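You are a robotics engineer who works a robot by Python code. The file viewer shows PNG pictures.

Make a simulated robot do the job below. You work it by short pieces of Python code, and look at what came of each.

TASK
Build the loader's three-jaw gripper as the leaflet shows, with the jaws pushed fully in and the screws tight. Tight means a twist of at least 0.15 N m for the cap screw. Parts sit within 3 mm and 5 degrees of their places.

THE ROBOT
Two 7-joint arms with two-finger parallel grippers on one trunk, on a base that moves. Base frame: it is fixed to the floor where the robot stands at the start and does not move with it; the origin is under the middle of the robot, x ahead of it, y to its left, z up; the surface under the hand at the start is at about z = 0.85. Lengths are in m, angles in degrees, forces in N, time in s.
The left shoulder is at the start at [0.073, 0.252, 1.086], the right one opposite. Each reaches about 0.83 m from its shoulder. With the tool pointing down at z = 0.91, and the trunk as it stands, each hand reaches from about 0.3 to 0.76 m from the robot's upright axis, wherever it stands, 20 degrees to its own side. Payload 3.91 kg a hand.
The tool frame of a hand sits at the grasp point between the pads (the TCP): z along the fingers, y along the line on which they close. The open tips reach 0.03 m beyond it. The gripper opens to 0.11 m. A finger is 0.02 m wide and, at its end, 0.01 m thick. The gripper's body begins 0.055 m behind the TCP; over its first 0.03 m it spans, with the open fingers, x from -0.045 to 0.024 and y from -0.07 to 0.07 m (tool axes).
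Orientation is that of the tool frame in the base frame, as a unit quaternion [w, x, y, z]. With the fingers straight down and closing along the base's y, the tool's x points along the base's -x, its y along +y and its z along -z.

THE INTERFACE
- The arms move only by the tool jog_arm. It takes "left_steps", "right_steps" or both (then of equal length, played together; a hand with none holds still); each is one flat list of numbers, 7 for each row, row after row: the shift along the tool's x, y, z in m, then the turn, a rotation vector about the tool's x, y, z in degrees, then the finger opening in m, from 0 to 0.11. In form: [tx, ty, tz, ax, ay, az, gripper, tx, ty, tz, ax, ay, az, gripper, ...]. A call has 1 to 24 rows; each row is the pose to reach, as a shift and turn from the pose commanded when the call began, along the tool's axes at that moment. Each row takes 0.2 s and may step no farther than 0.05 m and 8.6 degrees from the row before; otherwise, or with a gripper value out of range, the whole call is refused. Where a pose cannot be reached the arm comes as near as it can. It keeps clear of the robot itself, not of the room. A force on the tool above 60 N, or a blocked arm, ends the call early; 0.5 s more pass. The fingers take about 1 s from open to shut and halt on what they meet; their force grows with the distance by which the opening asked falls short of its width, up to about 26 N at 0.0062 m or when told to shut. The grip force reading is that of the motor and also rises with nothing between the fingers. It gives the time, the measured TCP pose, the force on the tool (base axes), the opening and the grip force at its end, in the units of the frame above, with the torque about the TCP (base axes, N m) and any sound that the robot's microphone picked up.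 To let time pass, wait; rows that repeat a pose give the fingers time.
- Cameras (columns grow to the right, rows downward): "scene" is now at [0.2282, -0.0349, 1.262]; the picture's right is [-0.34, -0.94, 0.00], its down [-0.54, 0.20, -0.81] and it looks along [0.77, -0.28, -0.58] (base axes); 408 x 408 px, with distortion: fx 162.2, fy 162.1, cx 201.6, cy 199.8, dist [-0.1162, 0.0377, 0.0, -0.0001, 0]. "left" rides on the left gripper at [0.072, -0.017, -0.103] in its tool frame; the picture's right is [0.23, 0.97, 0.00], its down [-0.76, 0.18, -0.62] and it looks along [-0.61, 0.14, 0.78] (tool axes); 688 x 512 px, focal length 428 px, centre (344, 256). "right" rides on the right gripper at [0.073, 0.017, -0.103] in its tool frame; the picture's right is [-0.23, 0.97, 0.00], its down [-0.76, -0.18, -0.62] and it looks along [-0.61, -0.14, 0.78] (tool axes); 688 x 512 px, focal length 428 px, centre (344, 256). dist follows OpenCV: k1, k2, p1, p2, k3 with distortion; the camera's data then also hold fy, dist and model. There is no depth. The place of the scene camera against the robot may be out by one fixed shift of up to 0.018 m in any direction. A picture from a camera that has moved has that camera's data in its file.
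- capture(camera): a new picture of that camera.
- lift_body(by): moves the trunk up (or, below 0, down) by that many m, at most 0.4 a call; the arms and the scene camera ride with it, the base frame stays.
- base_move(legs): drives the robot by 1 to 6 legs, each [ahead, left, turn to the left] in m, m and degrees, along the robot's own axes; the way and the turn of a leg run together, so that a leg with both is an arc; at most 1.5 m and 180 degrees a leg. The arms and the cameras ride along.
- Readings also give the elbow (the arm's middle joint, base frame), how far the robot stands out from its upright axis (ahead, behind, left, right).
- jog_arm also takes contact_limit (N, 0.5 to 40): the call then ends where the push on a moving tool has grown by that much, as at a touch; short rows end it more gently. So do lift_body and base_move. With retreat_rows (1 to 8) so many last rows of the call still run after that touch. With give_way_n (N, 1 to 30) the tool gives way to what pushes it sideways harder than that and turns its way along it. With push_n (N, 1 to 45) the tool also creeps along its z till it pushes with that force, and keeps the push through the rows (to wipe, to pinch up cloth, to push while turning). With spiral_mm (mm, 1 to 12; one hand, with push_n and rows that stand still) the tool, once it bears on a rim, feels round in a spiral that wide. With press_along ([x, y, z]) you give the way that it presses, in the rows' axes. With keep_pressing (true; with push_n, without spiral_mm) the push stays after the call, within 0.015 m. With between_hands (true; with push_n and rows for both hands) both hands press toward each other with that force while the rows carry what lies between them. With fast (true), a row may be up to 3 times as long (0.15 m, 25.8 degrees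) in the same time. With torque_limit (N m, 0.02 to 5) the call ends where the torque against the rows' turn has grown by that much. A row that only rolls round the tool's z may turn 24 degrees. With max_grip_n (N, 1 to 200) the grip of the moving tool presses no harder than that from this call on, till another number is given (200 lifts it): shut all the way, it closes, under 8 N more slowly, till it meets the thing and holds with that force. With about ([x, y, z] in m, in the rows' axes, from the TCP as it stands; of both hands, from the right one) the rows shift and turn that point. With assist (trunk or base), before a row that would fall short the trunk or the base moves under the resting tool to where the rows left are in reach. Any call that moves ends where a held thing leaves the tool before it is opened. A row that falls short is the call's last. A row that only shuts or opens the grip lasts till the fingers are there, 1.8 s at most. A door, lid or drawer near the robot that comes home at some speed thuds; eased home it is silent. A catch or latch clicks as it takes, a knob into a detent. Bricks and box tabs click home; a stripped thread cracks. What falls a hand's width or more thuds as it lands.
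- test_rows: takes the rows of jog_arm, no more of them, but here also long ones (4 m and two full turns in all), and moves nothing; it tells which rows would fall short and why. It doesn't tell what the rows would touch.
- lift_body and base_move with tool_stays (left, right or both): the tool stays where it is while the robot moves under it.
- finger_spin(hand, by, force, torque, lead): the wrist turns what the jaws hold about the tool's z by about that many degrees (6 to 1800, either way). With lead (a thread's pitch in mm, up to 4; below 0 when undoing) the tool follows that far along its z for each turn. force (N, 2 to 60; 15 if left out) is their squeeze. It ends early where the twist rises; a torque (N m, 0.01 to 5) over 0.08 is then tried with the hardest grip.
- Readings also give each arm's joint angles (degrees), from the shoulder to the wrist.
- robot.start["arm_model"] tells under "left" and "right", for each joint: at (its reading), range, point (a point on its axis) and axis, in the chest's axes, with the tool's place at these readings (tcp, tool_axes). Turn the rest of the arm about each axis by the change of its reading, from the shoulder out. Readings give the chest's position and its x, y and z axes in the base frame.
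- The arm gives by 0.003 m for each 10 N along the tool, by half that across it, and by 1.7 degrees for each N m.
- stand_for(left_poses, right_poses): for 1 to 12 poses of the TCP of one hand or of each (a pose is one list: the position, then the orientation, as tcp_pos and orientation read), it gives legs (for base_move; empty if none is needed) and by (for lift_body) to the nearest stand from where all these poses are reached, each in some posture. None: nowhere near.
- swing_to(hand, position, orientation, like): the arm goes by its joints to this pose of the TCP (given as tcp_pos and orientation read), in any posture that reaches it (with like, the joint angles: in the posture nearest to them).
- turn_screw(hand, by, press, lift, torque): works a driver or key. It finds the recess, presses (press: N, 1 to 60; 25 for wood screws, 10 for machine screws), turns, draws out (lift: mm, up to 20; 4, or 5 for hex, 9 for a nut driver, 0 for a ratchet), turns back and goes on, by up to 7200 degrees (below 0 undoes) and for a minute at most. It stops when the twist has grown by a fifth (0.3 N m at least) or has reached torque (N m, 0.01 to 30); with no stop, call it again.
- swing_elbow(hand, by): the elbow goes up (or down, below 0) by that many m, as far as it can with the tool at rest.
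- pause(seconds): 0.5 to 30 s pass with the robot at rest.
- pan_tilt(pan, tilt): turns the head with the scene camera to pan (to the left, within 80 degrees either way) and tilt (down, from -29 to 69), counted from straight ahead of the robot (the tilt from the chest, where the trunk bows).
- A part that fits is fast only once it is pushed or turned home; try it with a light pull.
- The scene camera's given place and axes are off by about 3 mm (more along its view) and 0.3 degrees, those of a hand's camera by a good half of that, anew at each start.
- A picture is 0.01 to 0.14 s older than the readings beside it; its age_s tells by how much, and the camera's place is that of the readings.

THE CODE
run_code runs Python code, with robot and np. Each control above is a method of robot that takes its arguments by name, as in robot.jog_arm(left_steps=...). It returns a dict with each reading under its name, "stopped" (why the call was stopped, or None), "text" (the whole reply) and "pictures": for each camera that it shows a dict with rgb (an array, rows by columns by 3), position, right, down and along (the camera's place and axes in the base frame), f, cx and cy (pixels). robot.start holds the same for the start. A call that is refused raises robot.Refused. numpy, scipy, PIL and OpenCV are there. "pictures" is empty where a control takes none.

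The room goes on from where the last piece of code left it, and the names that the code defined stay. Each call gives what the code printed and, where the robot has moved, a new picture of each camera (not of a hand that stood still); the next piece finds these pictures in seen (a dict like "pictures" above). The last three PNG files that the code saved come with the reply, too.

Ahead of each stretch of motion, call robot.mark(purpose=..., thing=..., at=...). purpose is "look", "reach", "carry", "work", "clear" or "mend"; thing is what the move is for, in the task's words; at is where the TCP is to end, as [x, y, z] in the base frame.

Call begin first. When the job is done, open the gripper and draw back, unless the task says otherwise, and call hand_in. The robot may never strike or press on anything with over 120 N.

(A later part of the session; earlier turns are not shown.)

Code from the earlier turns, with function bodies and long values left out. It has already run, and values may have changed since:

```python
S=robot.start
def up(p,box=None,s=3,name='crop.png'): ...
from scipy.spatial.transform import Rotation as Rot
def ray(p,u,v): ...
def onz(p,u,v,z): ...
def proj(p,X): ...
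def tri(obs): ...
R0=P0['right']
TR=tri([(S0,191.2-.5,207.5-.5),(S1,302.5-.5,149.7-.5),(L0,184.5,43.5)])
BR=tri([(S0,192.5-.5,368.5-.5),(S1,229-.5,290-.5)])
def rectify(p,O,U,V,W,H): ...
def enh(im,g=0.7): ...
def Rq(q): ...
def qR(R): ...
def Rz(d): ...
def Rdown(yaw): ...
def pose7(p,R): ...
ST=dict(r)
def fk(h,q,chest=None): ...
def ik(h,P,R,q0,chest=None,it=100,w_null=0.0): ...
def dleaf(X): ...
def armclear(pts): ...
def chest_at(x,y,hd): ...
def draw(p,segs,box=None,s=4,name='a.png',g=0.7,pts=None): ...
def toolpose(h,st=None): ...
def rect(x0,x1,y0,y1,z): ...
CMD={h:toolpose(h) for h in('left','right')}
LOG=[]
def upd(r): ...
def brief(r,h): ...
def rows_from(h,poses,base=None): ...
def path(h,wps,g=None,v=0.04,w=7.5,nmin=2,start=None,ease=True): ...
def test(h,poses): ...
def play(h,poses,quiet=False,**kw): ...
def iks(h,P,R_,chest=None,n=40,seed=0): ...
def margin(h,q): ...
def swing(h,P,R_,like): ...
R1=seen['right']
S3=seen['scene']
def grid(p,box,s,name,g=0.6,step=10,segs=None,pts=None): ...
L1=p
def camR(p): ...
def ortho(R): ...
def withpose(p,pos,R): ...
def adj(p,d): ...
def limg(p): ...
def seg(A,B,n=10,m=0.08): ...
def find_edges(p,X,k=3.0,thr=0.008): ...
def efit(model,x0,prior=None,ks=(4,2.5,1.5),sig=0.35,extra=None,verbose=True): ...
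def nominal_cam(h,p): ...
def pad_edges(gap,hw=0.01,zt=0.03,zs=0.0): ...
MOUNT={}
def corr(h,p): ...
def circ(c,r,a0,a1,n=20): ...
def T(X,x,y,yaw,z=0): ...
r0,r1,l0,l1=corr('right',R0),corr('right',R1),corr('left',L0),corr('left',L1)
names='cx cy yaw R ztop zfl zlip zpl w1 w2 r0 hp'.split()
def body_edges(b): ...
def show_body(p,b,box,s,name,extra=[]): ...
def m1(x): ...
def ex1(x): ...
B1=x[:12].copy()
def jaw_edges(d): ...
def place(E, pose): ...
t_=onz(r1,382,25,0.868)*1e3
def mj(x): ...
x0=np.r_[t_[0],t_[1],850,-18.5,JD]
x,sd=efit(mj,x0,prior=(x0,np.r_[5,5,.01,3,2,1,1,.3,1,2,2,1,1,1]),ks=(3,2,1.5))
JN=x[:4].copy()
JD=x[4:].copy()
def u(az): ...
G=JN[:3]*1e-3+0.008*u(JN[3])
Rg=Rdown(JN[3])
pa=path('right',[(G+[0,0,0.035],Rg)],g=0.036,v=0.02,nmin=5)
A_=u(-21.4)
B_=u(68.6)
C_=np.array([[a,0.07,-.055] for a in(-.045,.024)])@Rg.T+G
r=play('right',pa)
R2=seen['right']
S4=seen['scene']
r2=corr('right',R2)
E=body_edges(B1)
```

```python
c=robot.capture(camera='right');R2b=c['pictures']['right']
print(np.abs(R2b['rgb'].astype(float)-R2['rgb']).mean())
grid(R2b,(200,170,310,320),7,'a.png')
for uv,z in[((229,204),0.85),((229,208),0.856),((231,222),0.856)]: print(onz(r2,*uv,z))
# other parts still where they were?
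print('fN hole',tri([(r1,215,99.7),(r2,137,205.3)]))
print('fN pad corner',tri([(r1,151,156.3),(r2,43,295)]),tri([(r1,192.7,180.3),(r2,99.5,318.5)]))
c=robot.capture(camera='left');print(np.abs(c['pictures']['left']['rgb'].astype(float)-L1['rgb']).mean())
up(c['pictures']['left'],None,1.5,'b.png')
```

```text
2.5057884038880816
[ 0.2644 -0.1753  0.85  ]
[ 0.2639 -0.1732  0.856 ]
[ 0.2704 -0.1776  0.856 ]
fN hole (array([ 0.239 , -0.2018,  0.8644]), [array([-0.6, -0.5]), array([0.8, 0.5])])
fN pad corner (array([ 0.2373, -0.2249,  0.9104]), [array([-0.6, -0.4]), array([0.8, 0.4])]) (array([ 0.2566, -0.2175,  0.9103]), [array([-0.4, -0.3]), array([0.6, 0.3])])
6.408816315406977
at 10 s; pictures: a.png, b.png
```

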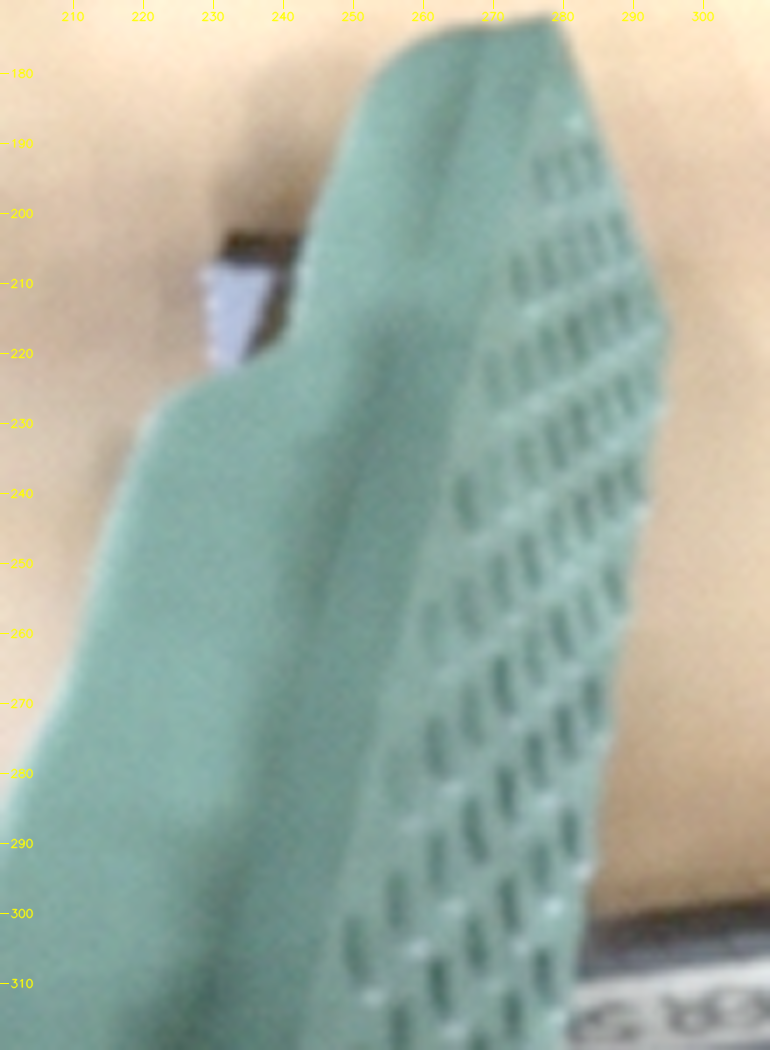

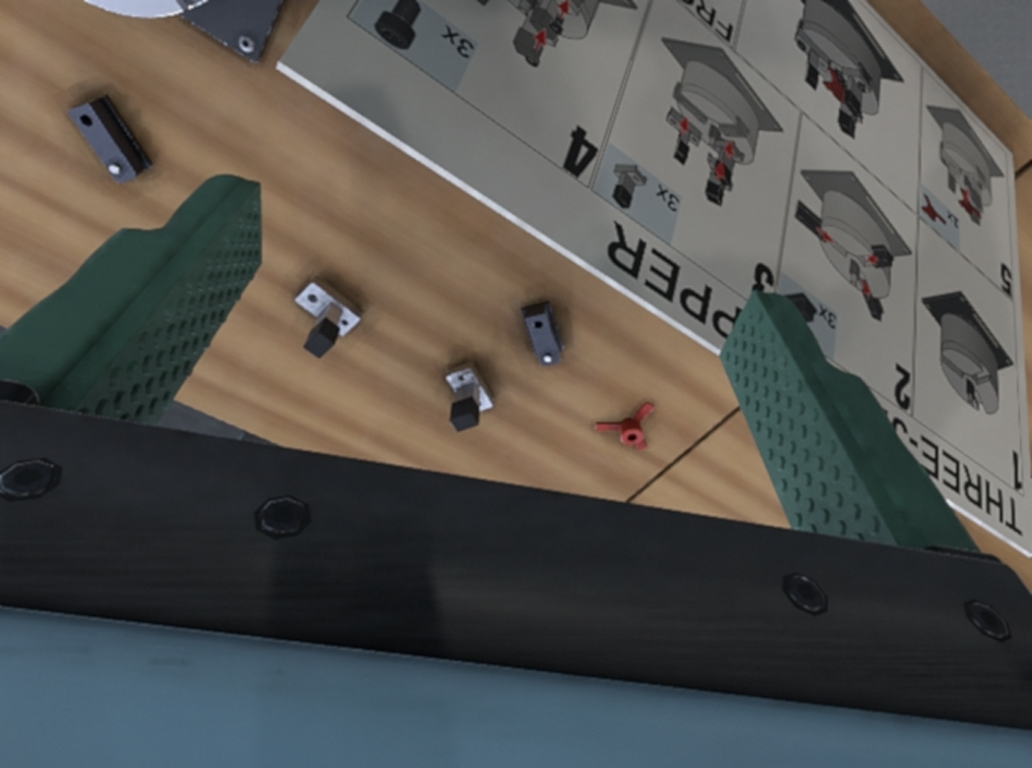

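```python
robot.mark(purpose='mend',thing='jaw (near one), which has shifted',at=[0.2755,-0.164,0.8875])
pa=path('right',[([0.2755,-0.164,0.9226],Rdown(-20))],g=0.036,v=0.02,nmin=3)
r=play('right',pa)
def cap(h):
    p=robot.capture(camera=h)['pictures'][h];return p
R3=cap('right');r3=corr('right',R3)
grid(r3,(250,80,450,280),5,'a.png')
```

```text
t=10.9 right P=[ 0.2755 -0.1633  0.9211] yaw=-19.8 tilt=0.1 F=[0.3, 0.9, -0.8] T=[-0.04, -0.02, -0.03] gap=0.0364 gf=0.1 q=[74.6, 45.4, -95.2, 131.7, 63.0, -84.9, 108.1] elb=[0.2396, -0.4704, 1.1523] stopped=None ["right joints allow a turn about the tool's z of: [70.0, -300.0]"]
at 11 s; pictures: scene, right, a.png
```

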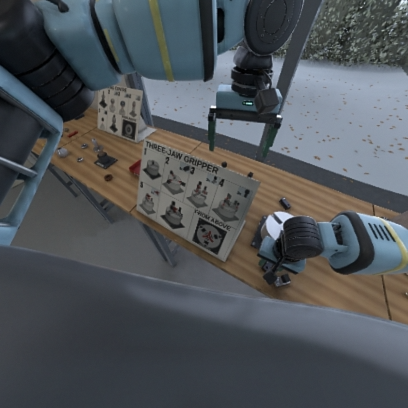

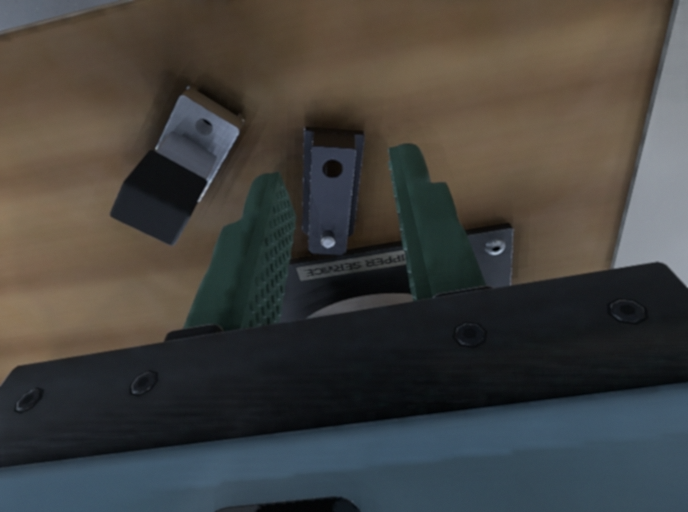

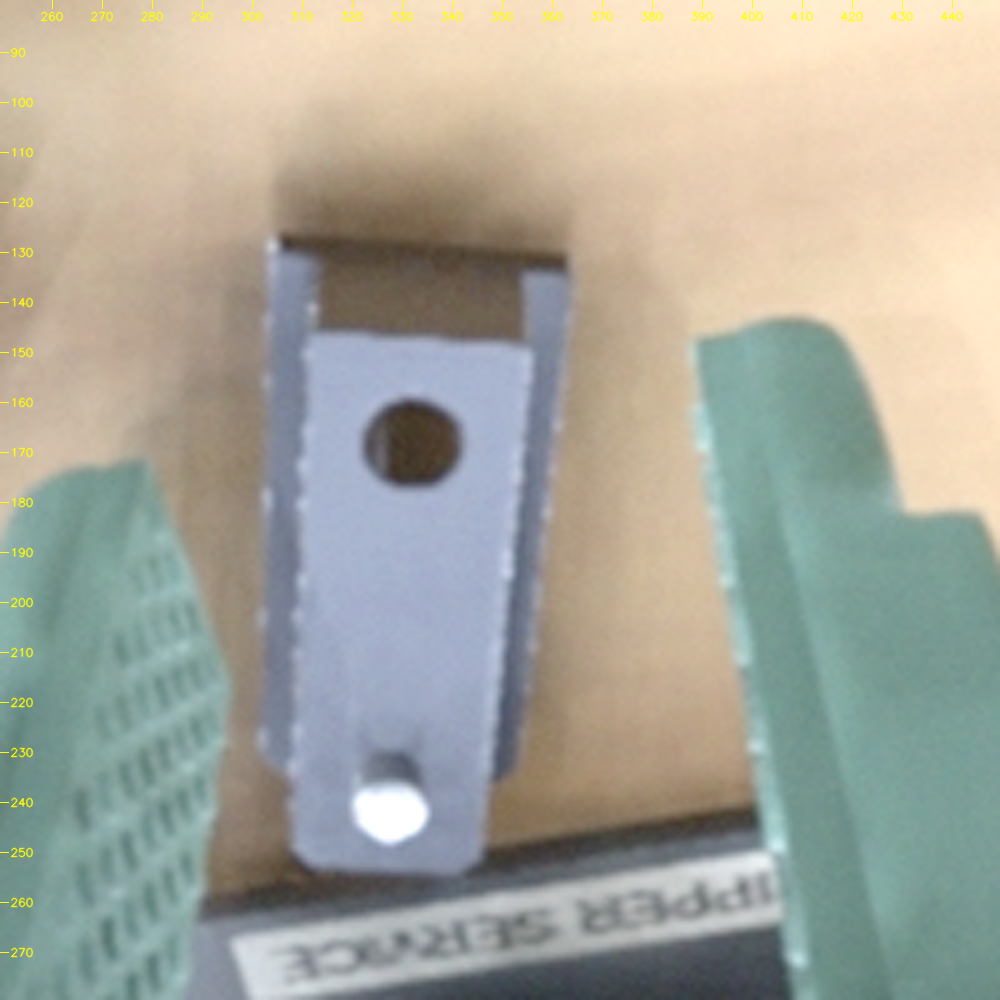

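```python
CAL={'right':[(R1,0.1099),(R3,0.0364)],'left':[(L1,0.1102)]}
def calib(h,x0):
    pns=[]
    for p,gap in CAL[h]:
        limg(p);pns.append((nominal_cam(h,p),gap))
    sgn=1 if h=='right' else -1
    def f(x):
        out=[]
        for pn,gap in pns:
            E=pad_edges(gap+x[7]*1e-3,0.01+x[6]*1e-3);a=adj(pn,x[:6])
            if gap<0.06:   # near-side pad is seen edge-on
                E=(E[:3]+[E[5]]) if sgn==1 else ([E[2]]+E[3:])
            out+=[(a,X) for X in E]
        return out
    x,sd=efit(f,x0,prior=(np.zeros(8),np.array([2,2,3,.25,.25,.25,0.5,2])),ks=(3,2,1.5));print(h,x,sd)
    grid(adj(pns[-1][0],x[:6]),(220,120,480,330),4,'cal.png',segs=[X for _,X in f(x)],step=50)
    return x
MOUNT['right']=calib('right',MOUNT['right'])
r0,r1,r2,r3=[corr('right',p) for p in(R0,R1,R2,R3)]
t_=onz(r3,333,147.5,0.868)*1e3;n_=onz(r3,327,254,0.868)*1e3
def mj(x):
    d=x[7:];E=place(jaw_edges(d),np.r_[x[0:2],x[6],x[2]]);E3=place(jaw_edges(d),np.r_[x[3:5],x[6],x[5]])
    return [(r1,E[k]) for k in('topp','topm','flp','flm','tail','nose','hole','pin')]+[(r3,E3[k]) for k in('topp','topm','flp','flm','tail','tailb','nose','hole','pin','tvp','tvm','tfp','tfm')]
JD0=JD.copy();JD0[3]=4.5
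x0=np.r_[JN[0],JN[1],JN[3],t_[0],t_[1],np.degrees(np.arctan2(*(n_-t_)[1::-1])),850,JD0]
x,sd=efit(mj,x0,prior=(x0,np.r_[5,5,3,5,5,3,2,2,1,1,2,2,2,2,2,1,1]),ks=(3,2,1.5));print(x,sd)
JN2=np.r_[x[3:5],x[6],x[5]];JD=x[7:].copy()
grid(r3,(280,110,390,270),7,'a.png',segs=list(place(jaw_edges(JD),JN2).values()))
```

```text
edge res: 0.1/12 -0.1/12 -0.1/14 0.1/12 0.1/12 -0.1/14 -0.1/12 0.5/11 -0.3/12 0.2/12
right [ 1.1994  0.5286  0.0052  0.0655  0.1703 -0.157  -0.356   1.4565] [0.1243 0.2802 0.1239 0.1153 0.0467 0.0384 0.0289 0.0679]
edge res: -0.1/15 -0.1/16 0.1/16 0.2/16 0.0/10 0.1/8 0.1/18 0.1/20 0.1/16 0.2/16 -0.2/16 -0.5/14 0.1/10 -0.0/12 -0.1/8 -0.0/20 0.0/19 -1.5/6 1.3/2 -0.0/3 -0.0/3
[ 253.2499 -109.4147  -17.8276  270.311  -163.0153  -37.2151  853.4428   51.8727    8.7864   12.0589    4.5273   18.9358    8.9346   41.5462
   23.6939    3.8982    3.0002] [0.156  0.0477 0.0978 0.3201 0.2288 0.0792 0.9752 0.249  0.0471 0.0663 0.1883 0.196  0.0664 0.2179 0.4261 0.0325 0.036 ]
at 11 s; pictures: cal.png, a.png
```

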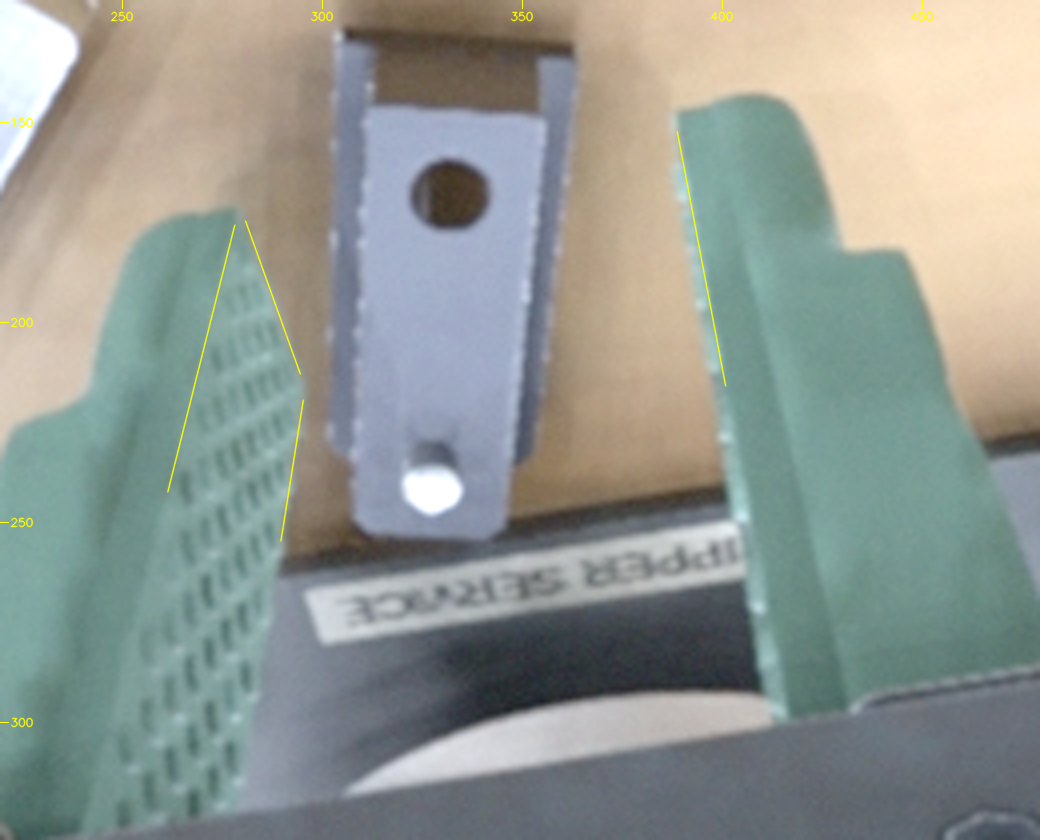

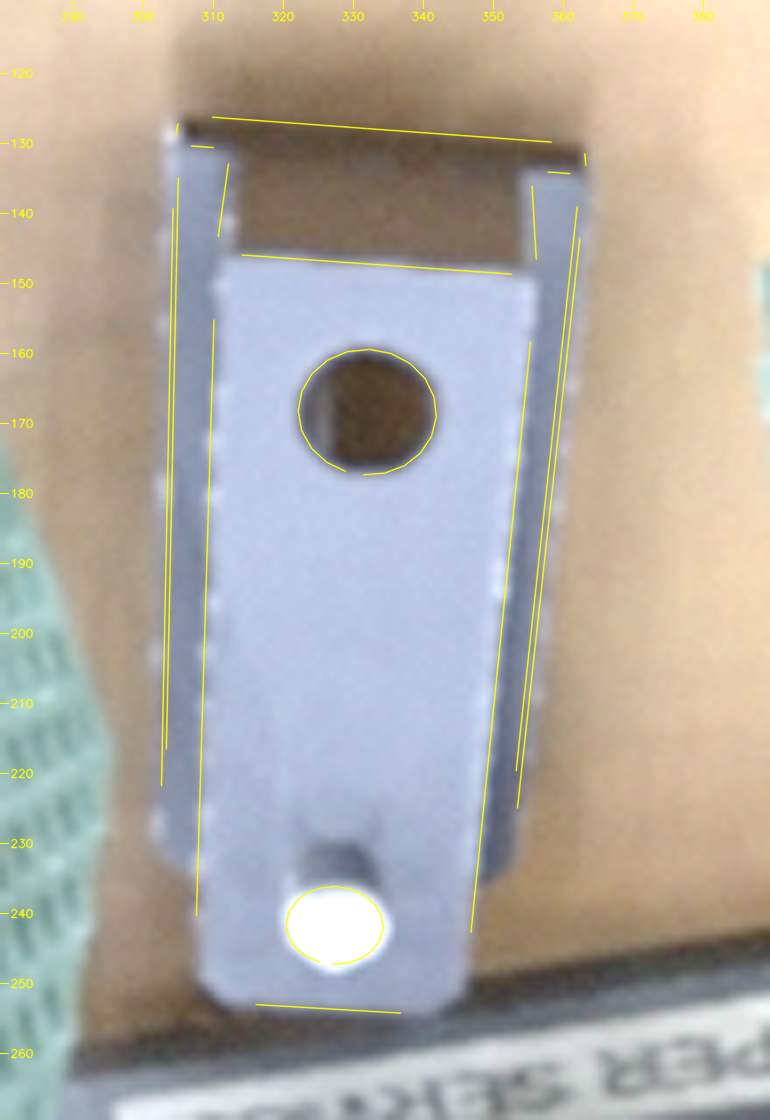

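```python
grid(r3,(100,75,260,255),6,'a.png')
cs=[onz(r3,*uv,0.864) for uv in[(183,94),(240,128),(200,200)]];print(cs)
G=JN2[:3]*1e-3+0.008*u(JN2[3]);Rg=Rdown(JN2[3]);G[2]=0.889
for c in cs+[np.array([0.2566,-0.2175,0.9103])]: print(Rg.T@(c-G))
# bench height from its front edge and plate corner
print(tri([(r1,244,98),(r2,173,194),(r3,244,120)]),tri([(r1,204,70.5),(r2,124.5,170),(r3,187,87.5)]))
print(tri([(r0,631.8,57.5),(r1,437.5,201.8),(r3,495,247.5)]))
```

```text
[array([ 0.2255, -0.2005,  0.864 ]), array([ 0.2469, -0.1914,  0.864 ]), array([ 0.2621, -0.228 ,  0.864 ])]
[ 0.021 -0.057  0.025]
[ 0.0095 -0.0368  0.025 ]
[-0.0247 -0.0567  0.025 ]
[-0.014  -0.0517 -0.0213]
(array([ 0.2478, -0.1934,  0.8509]), [array([-2. , -1.7]), array([2.7, 1.8]), array([-0.2, -0. ])]) (array([ 0.2257, -0.2013,  0.854 ]), [array([-1.6, -0.1]), array([-0.2,  0.3]), array([ 2.4, -0.2])])
(array([ 0.3636, -0.1285,  0.8571]), [array([0.3, 0.7]), array([-1.4, -0.3]), array([ 0.8, -0.6])])
at 11 s; pictures: a.png
```

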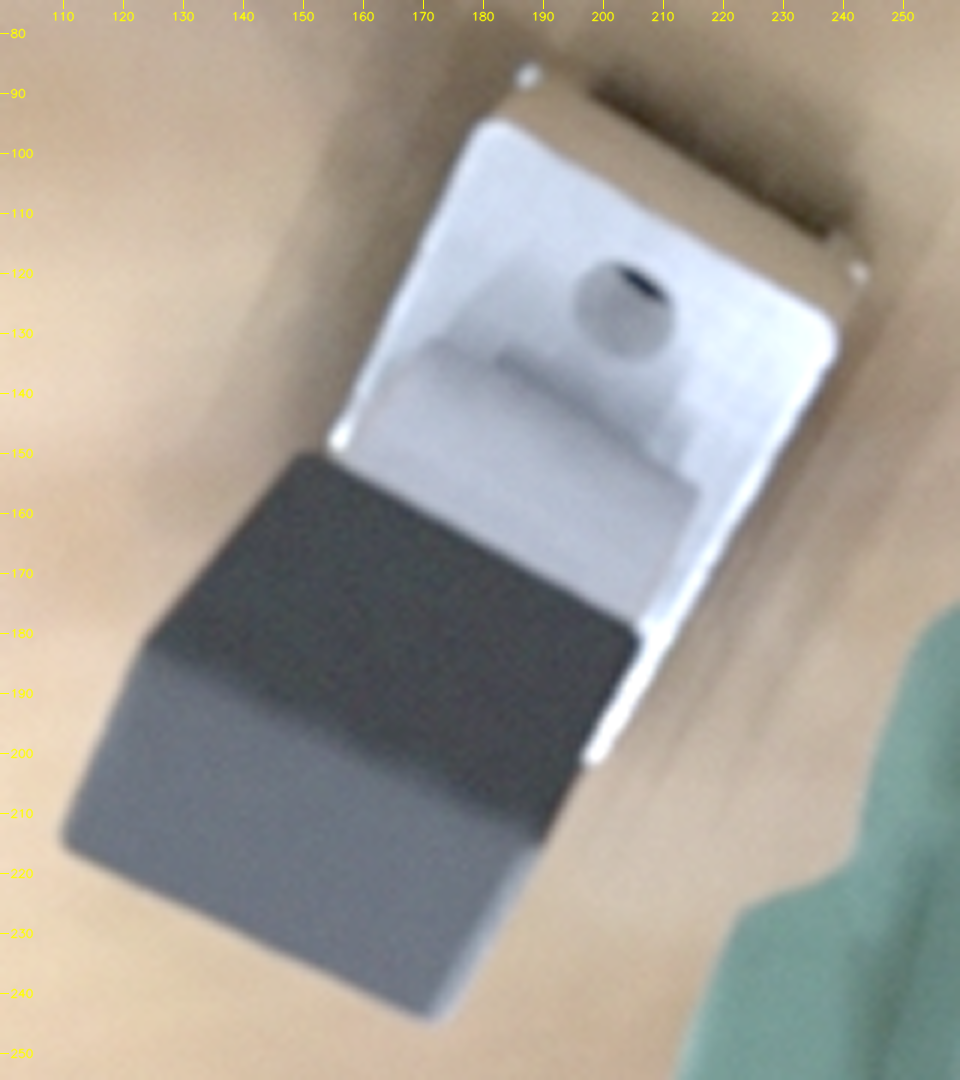

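```python
robot.mark(purpose='reach',thing='jaw (near one)',at=[float(v) for v in G])
pa=path('right',[(G+[0,0,0.016],Rg),(G,Rg)],g=0.028,v=0.012,nmin=4)
r=play('right',pa)
R4=cap('right');r4=corr('right',R4)
grid(r4,(260,130,440,320),5,'a.png',segs=list(place(jaw_edges(JD),JN2).values()))
```

```text
t=12.4 right P=[ 0.2761 -0.1677  0.8891] yaw=-37.2 tilt=0.3 F=[0.4, 0.0, 0.1] T=[0.0, 0.01, 0.02] gap=0.0284 gf=0.0 q=[70.0, 45.6, -95.7, 128.4, 58.5, -82.7, 122.9] elb=[0.2313, -0.4694, 1.1347] stopped=None ["right joints allow a turn about the tool's z of: [80.0, -320.0]"]
at 12 s; pictures: scene, right, a.png
```

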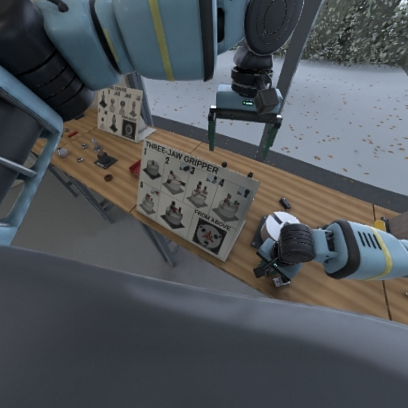

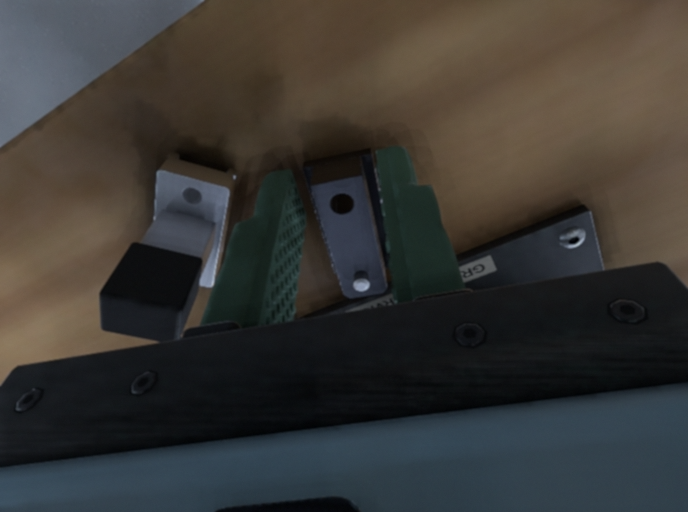

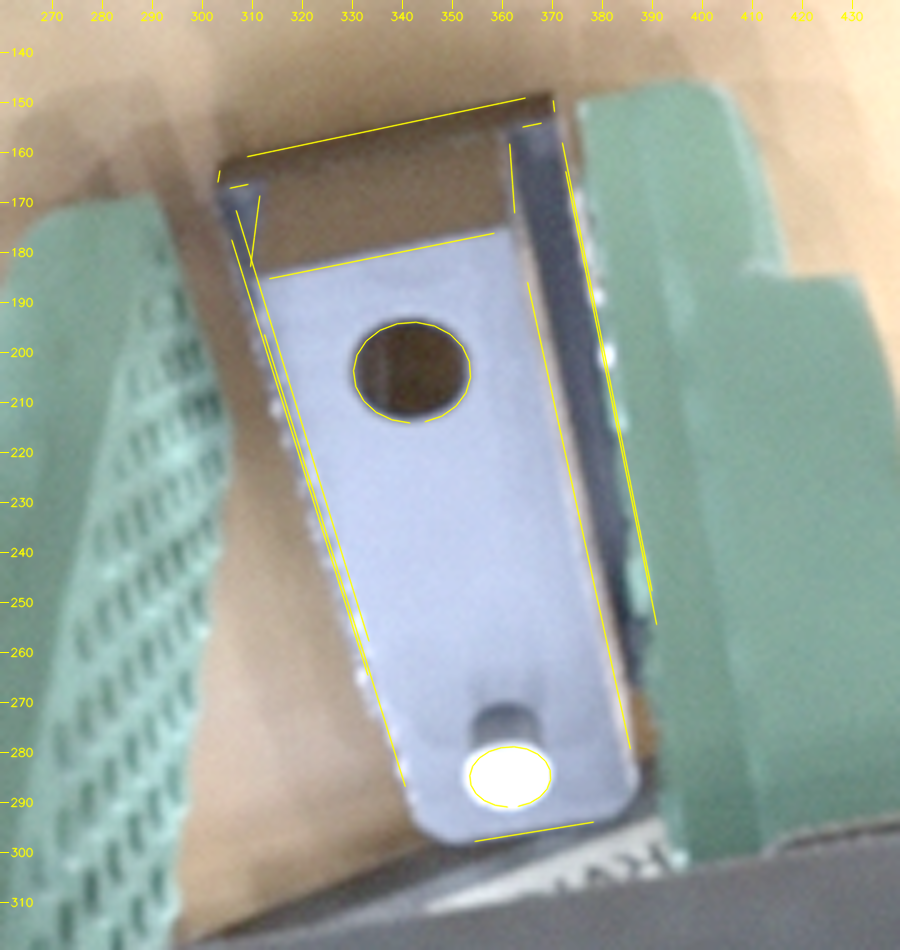

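```python
def mj(x):
    d=x[7:17];E=place(jaw_edges(d),np.r_[x[0:2],x[6],x[2]]);E3=place(jaw_edges(d),np.r_[x[3:5],x[6],x[5]])
    a3=adj(r3,x[17:23]);a4=adj(r4,x[23:29])
    return [(r1,E[k]) for k in('topp','topm','flp','flm','tail','nose','hole','pin')]+[(a3,E3[k]) for k in('topp','topm','flp','flm','tail','tailb','nose','hole','pin','tvp','tvm','tfp','tfm')]+[(a4,E3[k]) for k in('tail','tailb','nose','hole','pin','tfp','topm')]
x0=np.r_[253.25,-109.4,-17.8,JN2[0],JN2[1],JN2[3],852,JD,np.zeros(12)]
x,sd=efit(mj,x0,prior=(x0,np.r_[5,5,3,5,5,3,4,2,1,1,2,2,2,2,2,1,1,np.tile([.4,.4,.4,.1,.1,.1],2)]),ks=(2,1.5));print(x,sd)
for p,rr in((R1,LOG[0]),(R2,LOG[1]),(R3,LOG[2]),(R4,LOG[3])):
    pn=nominal_cam('right',p);Rt=ortho(camR(p))@camR(pn).T;Pt=p['position']-Rt@pn['position'];print(Pt,rr['right_tcp_pos'],np.degrees(Rot.from_matrix(Rt.T@Rq(rr['right_orientation'])).as_rotvec()))
print(G)
```

```text
edge res: -0.1/15 -0.2/16 0.1/16 0.2/16 0.1/10 0.0/8 0.1/18 0.1/20 0.1/16 0.1/16 -0.2/16 -0.4/14 0.1/10 -0.0/12 -0.0/8 0.0/20 0.1/19 -1.5/6 1.3/2 -0.1/3 -0.0/3 -0.1/10 0.0/12 -0.0/8 -0.1/20 -0.1/20 0.1/3 0.3/12
[ 253.2077 -109.4159  -17.8231  270.1537 -162.6423  -37.2807  853.7764   51.7264    8.7522   12.0455    4.5285   18.9664    8.8886   41.4131
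   23.7154    3.9069    3.0243   -0.129    -0.0478   -0.0133    0.0367    0.0874    0.1101    0.1359    0.0009    0.0123   -0.0059    0.0373
   -0.0106] [0.1831 0.0489 0.0973 0.3934 0.3942 0.0931 1.1093 0.2616 0.0494 0.0684 0.1399 0.1755 0.0595 0.2267 0.3099 0.0284 0.0284 0.3215 0.3078 0.2747 0.0803
 0.0791 0.0832 0.3215 0.3242 0.3205 0.0855 0.089  0.0867]
[ 0.2728 -0.1442  0.9898] [0.2716, -0.1463, 0.9888] [0.081  0.0507 0.0216]
[ 0.263  -0.112   0.9222] [0.2622, -0.1116, 0.9226] [-0.0823  0.0725  0.1345]
[ 0.2756 -0.1637  0.9223] [0.2755, -0.1633, 0.9211] [-0.0072  0.0368 -0.0529]
[ 0.2761 -0.1684  0.8904] [0.2761, -0.1677, 0.8891] [-0.0084 -0.0296  0.2182]
[ 0.2767 -0.1679  0.889 ]
at 12 s; pictures: none, as the robot has not moved
```

```python
def fuse(h,p,rd=None,cmd='cur',wc=0.5):
    rd=rd or ST
    pn=nominal_cam(h,p);Rc=ortho(camR(p))@camR(pn).T;Pc=p['position']-Rc@pn['position']
    Pr,Rr=toolpose(h,rd)
    if isinstance(cmd,str): cmd=CMD[h]
    if cmd is None: cmd=(Pr,Rr);wc=0
    P=wc*np.array(cmd[0])+(1-wc)*(Pc+Pr)/2
    Rt=Rot.from_matrix(np.array([cmd[1],Rc,Rr])).mean([wc*0.4,0.5,0.4]).as_matrix()
    limg(p);q=adj(withpose(p,P+Rt@pn['position'],Rt@camR(pn)),MOUNT[h][:6]);q['tcp']=(P,Rt);q['raw']=p;q['gap']=rd[h+'_finger_gap']
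    return q
def shot(h,wc=0.5): return fuse(h,cap(h),wc=wc)
def intool(h,p):
    p=p.get('raw',p);limg(p);return adj(nominal_cam(h,p),MOUNT[h][:6])
def grip(h,g,**kw):
    P,R_=CMD[h];return play(h,[(P,R_,g)],**kw)
r1=fuse('right',R1,LOG[0],(np.array([0.272,-0.145,0.99]),Rdown(-19)))
r3=fuse('right',R3,LOG[2],(np.array([0.2755,-0.164,0.9226]),Rdown(-20)))
r4=fuse('right',R4,LOG[3]);r0=fuse('right',R0,S,None)
r=grip('right',0.0)
r5=shot('right')
```

```text
t=12.9 right P=[ 0.2761 -0.1676  0.889 ] yaw=-37.2 tilt=0.3 F=[0.0, 0.3, 0.3] T=[-0.01, -0.01, 0.01] gap=0.0174 gf=25.7 q=[69.9, 45.6, -95.7, 128.3, 58.5, -82.6, 122.9] elb=[0.2258, -0.4702, 1.1339] stopped=None ["right joints allow a turn about the tool's z of: [80.0, -320.0]"]
at 13 s; pictures: scene, right
```

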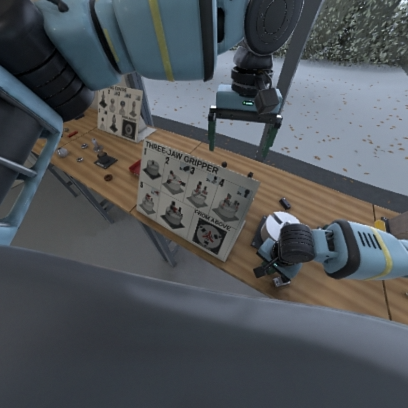

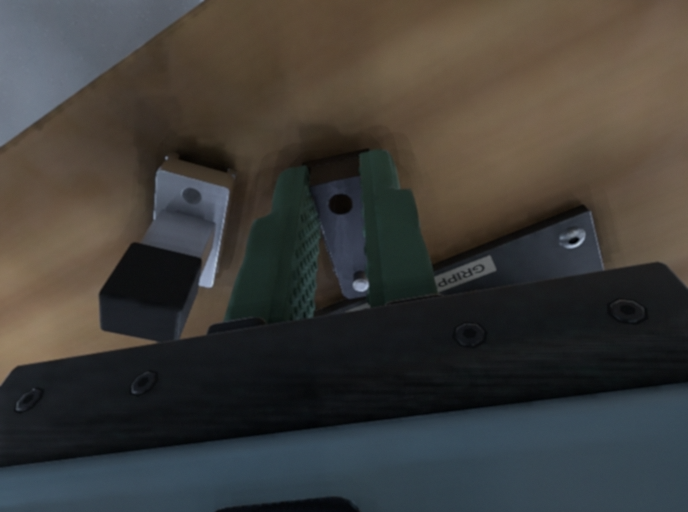

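```python
def m1(x):
    b=x[:12];E=body_edges(b);a0=adj(r0,x[13:19]);a1=adj(r1,x[19:25])
    base=lambda a,c:T(circ([0,0,x[12]],b[3],a,c,20),b[0],b[1],b[2])*1e-3
    out=[(a0,E[k]) for k in('Ntopp','Ntopm','Nend','pR')]+[(a0,E['rim'](195,255)),(a0,E['rim'](95,168)),(a0,E['rim'](-48,-30)),(a0,base(190,280))]
    out+=[(a0,E['Rtopp'][-3:]),(a0,E['Rtopm'][-3:])]
    out+=[(a1,E[k]) for k in('Nfloor','Nv1p','Nv1m','Nv2m','Num')]+[(a1,E['pR'][:10]),(a1,E['pL'][:10]),(a1,base(120,240)),(a1,E['rim'](189.5,197,5)),(a1,E['rim'](164,170,4))]
    return out
def ex1(x):
    b=x[:12];a0=adj(r0,x[13:19]);a1=adj(r1,x[19:25]);hs,zs=x[25:27]
    X=T(np.array([[-hs,-hs,zs],[-hs,hs,zs],[hs,-hs,zs]]),*b[:3])*1e-3
    return np.r_[np.ravel(proj(a0,X)-[[490.9,34.8],[631.8,57.5],[446.8,170.3]])/0.3,np.ravel(proj(a1,X[:2])-[[241,233.5],[437.5,201.8]])/0.3,(proj(r3,X[1])-[495,247.5])/1.0,(proj(r4,X[1])-[572.5,238])/1.2]
x0=np.r_[B1,872,np.zeros(12),66.5,855]
sg=np.r_[np.ones(13)*10,[.6,.6,.6,.12,.12,.12],[.35,.35,.35,.12,.12,.12],5,5]
x,sd=efit(m1,x0,prior=(x0,sg),extra=ex1,ks=(2.5,1.5))
print(dict(zip(names,np.round(x,2).tolist())),x[12:]);print(sd[:12])
B1=x[:12].copy()
# jaw in the hand
def fit_jaw(p,pose0,keys,dims=None,free=(3,3,3,3,1,.3),ks=(3,2,1.5),extra=None):
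    dims=JD if dims is None else dims
    x0=np.r_[pose0,np.zeros(6-len(pose0))]
    x,sd=efit(lambda x:[(p,place(jaw_edges(dims),x)[k]) for k in keys],x0,prior=(x0,np.array(free,float)),ks=ks,extra=extra);return x,sd
xj,sd=fit_jaw(r4,np.r_[270.15,-162.6,852.8,-37.3],('tail','tailb','nose','hole','pin','tfp','topm'));print('jaw before closing',xj,sd)
P,R_=r4['tcp'];print('in tool',R_.T@(xj[:3]*1e-3-P))
C=np.array([B1[0],B1[1],0])*1e-3
def slot_pose(az_in,rad,z): 
    P=C-rad*u(az_in);P[2]=z;return P
zin=B1[5]*1e-3+0.0366+0.0005
Pm=slot_pose(B1[2],0.0645+0.012+0.044,zin);print(Pm)
robot.mark(purpose='carry',thing='jaw (near one)',at=[float(v) for v in slot_pose(B1[2],0.079,zin)])
pa=path('right',[(CMD['right'][0]+[0.001,0,0.025],Rdown(-34)),(Pm,Rdown(B1[2]))],v=0.02,nmin=5)
r=play('right',pa)
r6=shot('right')
show_body(r6,B1,(270,200,450,330),7,'a.png')
```

```text
edge res: -0.1/14 -0.0/14 0.0/8 -0.1/12 -0.0/15 0.1/16 -0.1/16 -0.0/20 -0.1/3 0.1/3 -0.0/10 0.5/5 0.2/5 0.0/5 -0.0/3 0.6/8 0.2/9 0.0/20 0.0/3 0.2/3
{'cx': 402.22, 'cy': -214.31, 'yaw': -21.24, 'R': 64.39, 'ztop': 938.03, 'zfl': 924.4, 'zlip': 930.99, 'zpl': 854.77, 'w1': 8.8, 'w2': 12.76, 'r0': 15.93, 'hp': 75.2} [873.4791  -0.0274   0.2398  -0.0779  -0.1159  -0.0639   0.0771  -0.2947  -0.1542   0.1449   0.051    0.0958   0.088   66.227  855.841 ]
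[0.6825 0.3675 0.0933 0.1552 0.5719 0.5982 0.5942 0.7485 0.0486 0.1048 0.1269 0.2123]
edge res: -0.1/10 0.0/12 -0.0/8 -0.1/20 -0.2/20 0.1/3 0.2/11
jaw before closing [ 270.314  -162.4247  852.536   -37.4462    0.0108   -0.0429] [0.0808 0.111  0.1635 0.0967 0.1109 0.2505]
in tool [0.008  0.0007 0.0369]
[ 0.2899 -0.1707  0.9615]
t=14.4 right P=[ 0.2881 -0.1692  0.961 ] yaw=-21.1 tilt=0.1 F=[-0.2, -0.3, -1.2] T=[0.01, 0.04, 0.01] gap=0.0174 gf=26.4 q=[79.2, 46.6, -91.8, 132.5, 70.1, -87.5, 107.6] elb=[0.2433, -0.4705, 1.1773] stopped=None ["right joints allow a turn about the tool's z of: [70.0, -290.0]"]
at 14 s; pictures: scene, right, a.png
```

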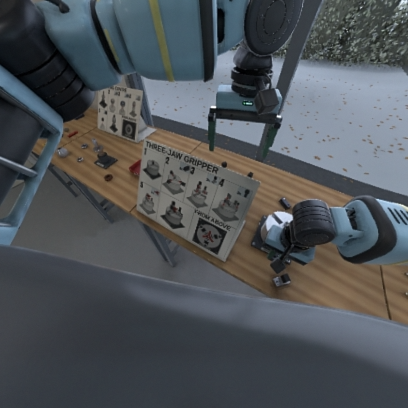

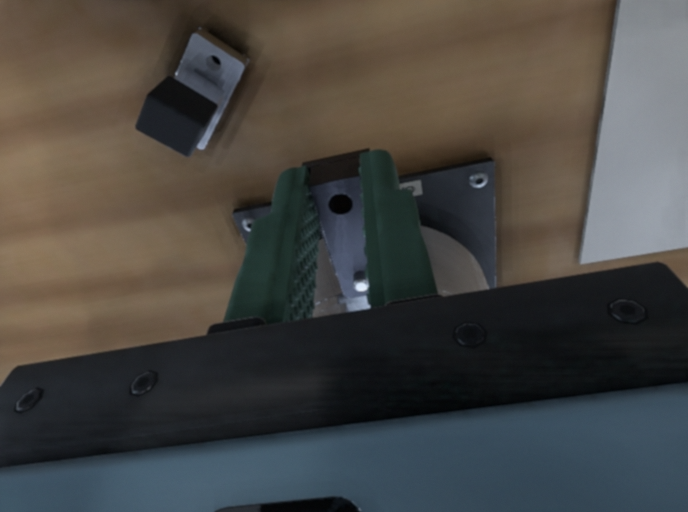

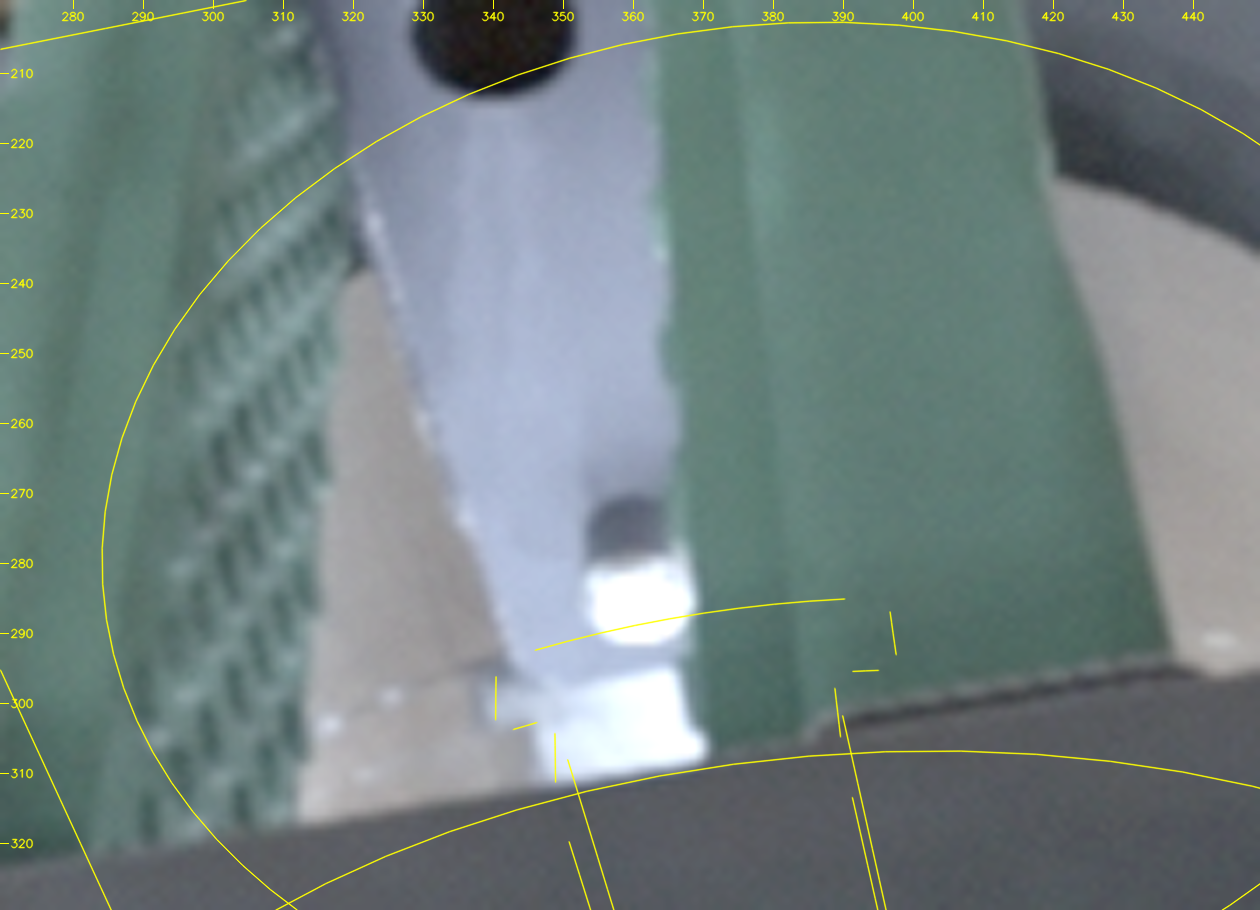

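```python
grid(r6,(220,140,520,330),4,'a.png',segs=[v for k,v in body_edges(B1).items() if k[0]=='p'])
def cam2tcp(h,q):
    m=intool(h,q);Rt=ortho(camR(q))@camR(m).T;return q['position']-Rt@m['position'],Rt
ZB,HS,ZS=873.48,66.23,855.84
def body_all(b):
    E=body_edges(b);E['base']=lambda a,c,n=16:T(circ([0,0,ZB],b[3],a,c,n),b[0],b[1],b[2])*1e-3
    E['scr']={k:T([sx*HS,sy*HS,ZS],*b[:3])[0]*1e-3 for k,(sx,sy) in dict(NR=(-1,-1),NL=(-1,1),FR=(1,-1),FL=(1,1)).items()}
    return E
E=body_all(B1)
print({k:proj(r6,v) for k,v in E['scr'].items()})
def fit_cam(q,edges,pts=(),ks=(4,2.5,1.5),sg=(1.2,1.2,1.2,.15,.15,.15)):
    ex=(lambda x:np.ravel([(proj(adj(q,x),X)-uv)/0.4 for X,uv in pts])) if len(pts) else None
    x,sd=efit(lambda x:[(adj(q,x),X) for X in edges],np.zeros(6),prior=(np.zeros(6),np.array(sg)),ks=ks,extra=ex);print('cam',x,sd)
    return adj(q,x)
ed=[E['pL'][:10],E['base'](118,160),E['Nv1p'],E['Nv2p'],E['Nup']]
r6f=fit_cam(r6,ed,[(E['scr']['NL'],(478,180.5))])
grid(r6f,(220,140,520,330),4,'b.png',segs=ed+[E['pR'],E['pN'],E['Nfloor']],pts=list(E['scr'].values()))
tj=intool('right',r6)
```

```text
{'NR': array([251.7805, 224.644 ]), 'NL': array([480.3336, 180.3715]), 'FR': array([311.6466, 362.18  ]), 'FL': array([485.3314, 337.1668])}
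edge res: 0.2/10 0.1/13 -0.2/5 0.3/4 -0.1/3
cam [ 1.0457  0.4181 -0.8389  0.1284 -0.0834 -0.0003] [0.3679 0.4548 0.5162 0.1221 0.1046 0.0887]
at 14 s; pictures: a.png, b.png
```

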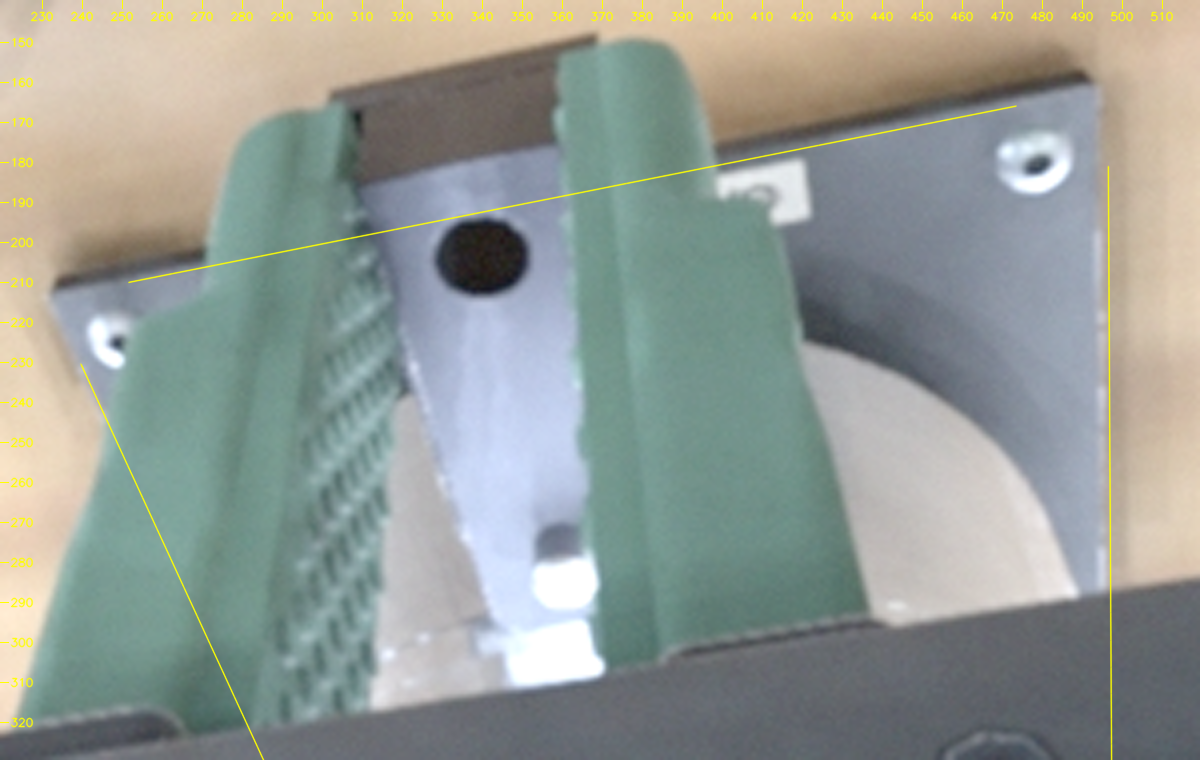

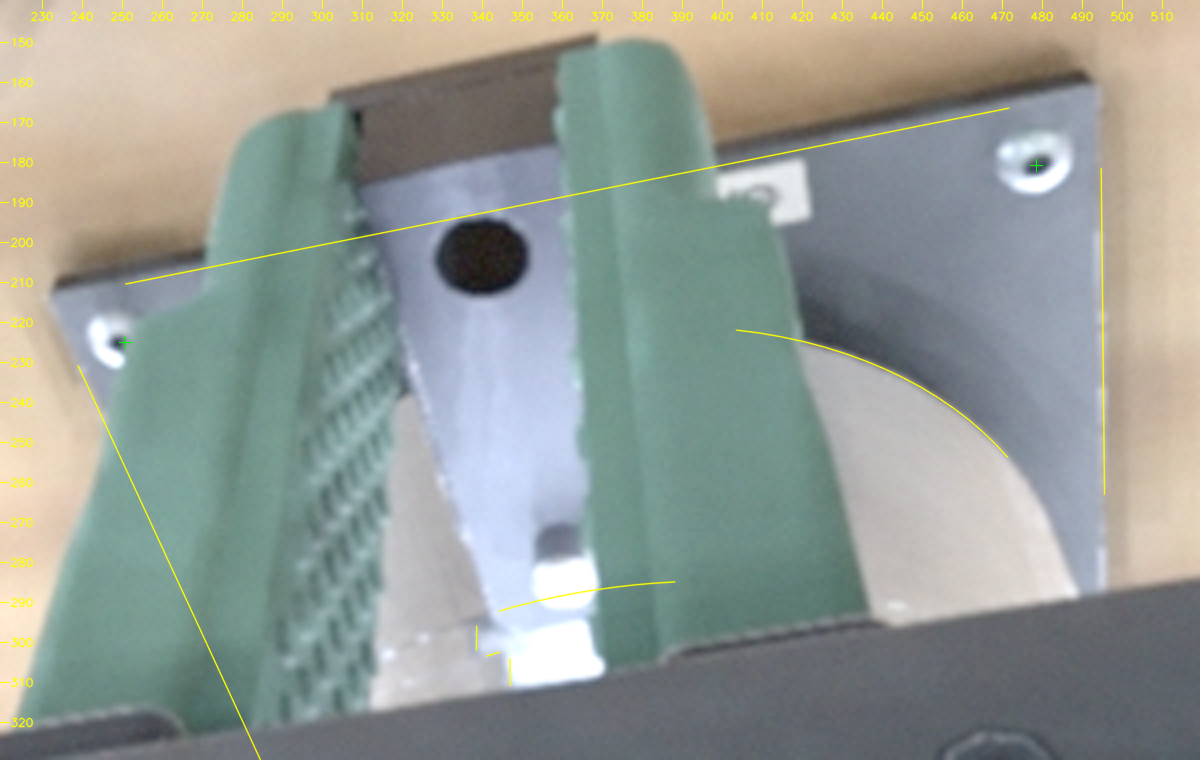

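```python
Pt,Rt=cam2tcp('right',r6f);print('tcp by body',Pt,'cmd',CMD['right'][0],np.degrees(Rot.from_matrix(Rt@CMD['right'][1].T).as_rotvec()))
def held_jaw(h,q,Pt,Rt,off,keys,sg=(1,1,.15,1,.6,.2)):
    X=(Pt+Rt@np.array(off))*1e3;yaw=np.degrees(np.arctan2(-Rt[1,0],-Rt[0,0]))
    x0=np.r_[X,yaw,0,0]
    def f(x):
        E=place(jaw_edges(JD),x);o=[]
        for k in keys:
            if k=='pin': o.append((q,E[k][[0,1,2,3]] if h=='left' else E[k][[0,19,18,17,16,15,14]]))
            elif k=='nose': o.append((q,E[k][:5] if h=='right' else E[k][3:]))
            else: o.append((q,E[k]))
        return o
    x,sd=efit(f,x0,prior=(x0,np.array(sg)),ks=(3,2,1.5));return x,sd,f
xj,sd,f=held_jaw('right',r6f,Pt,Rt,[0.008,0,0.0369],('tail','tailb','hole','topm','nose','pin'))
print(xj,sd,'in tool',Rt.T@(xj[:3]*1e-3-Pt))
def in_slot(xj,az_in):
    R=Rz(xj[3])@Rot.from_euler('yx',xj[4:6],degrees=True).as_matrix()
    for n,v in(('tail',[0,0,0]),('nose',[JD[0],0,0])):
        X=R@np.array(v)+xj[:3]-C*1e3;print(n,'radial %.1f lateral %.2f above floor %.2f'%(-X@u(az_in),X@u(az_in+90),X[2]-B1[5]))
in_slot(xj,B1[2])
grid(r6f,(290,135,400,320),6,'a.png',segs=[X for _,X in f(xj)])
```

```text
tcp by body [ 0.2893 -0.1689  0.962 ] cmd [ 0.2899 -0.1707  0.9615] [0.0436 0.2534 0.1324]
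edge res: -0.1/10 -0.1/12 0.0/20 -0.1/13 0.3/4 -0.3/6
[ 281.8053 -165.9789  925.0039  -20.6776    0.1761    0.0096] [0.071  0.0822 0.1228 0.1269 0.1148 0.1892] in tool [0.0079 0.0001 0.037 ]
tail radial 129.7 lateral 1.43 above floor 0.60
nose radial 77.9 lateral 1.94 above floor 0.44
at 14 s; pictures: a.png
```

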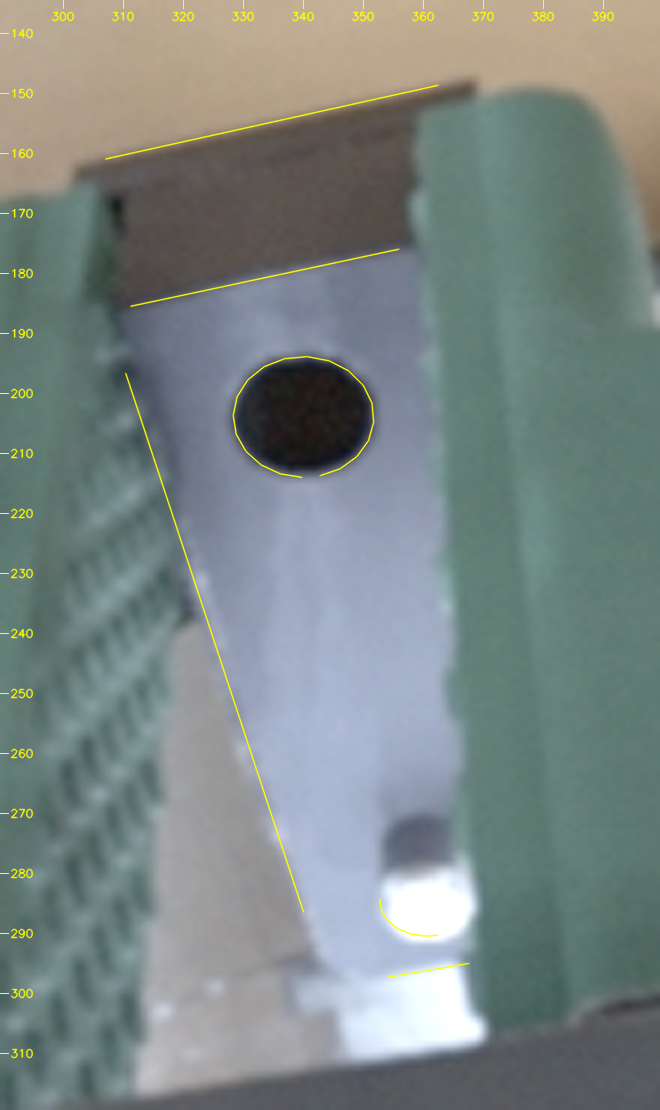

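```python
az=B1[2];P0c,R0c=CMD['right']
Rn=Rz(-0.55)@R0c;Pa=P0c-0.0015*u(az+90)
poses=[(Pa+0.004*u(az),Rn,0.0),(Pa+0.008*u(az),Rn,0.0)]+[(Pa+d*u(az),Rn,0.0) for d in np.arange(0.012,0.0451,0.004)]
robot.mark(purpose='work',thing='jaw (near one), into its slot',at=[float(v) for v in poses[-1][0]])
r=play('right',poses,contact_limit=6)
r7=shot('right')
print('went',(np.array(r['right_tcp_pos'])-P0c)@u(az))
```

```text
t=15.9 right P=[ 0.298  -0.174   0.9621] yaw=-21.2 tilt=0.4 F=[-0.1, 0.2, -2.7] T=[0.04, 0.06, -0.02] gap=0.0174 gf=25.8 q=[79.4, 47.4, -91.2, 130.9, 71.1, -87.3, 105.5] elb=[0.2402, -0.4793, 1.1769] stopped=stopped in row 5 (right hand): the force on the tool changed by as much as was asked; the commanded pose now lies on the row's line, as far along as the tool got ["right joints allow a turn about the tool's z of: [70.0, -280.0]", "stopped in row 5 (right hand): the force on the tool changed by as much as was asked; the commanded pose now lies on the row's line, as far along as the tool got"]
  (cmd reset to measured; aim was [ 0.3304 -0.188   0.9615] )
went 0.008754462121557187
at 16 s; pictures: scene, right
```

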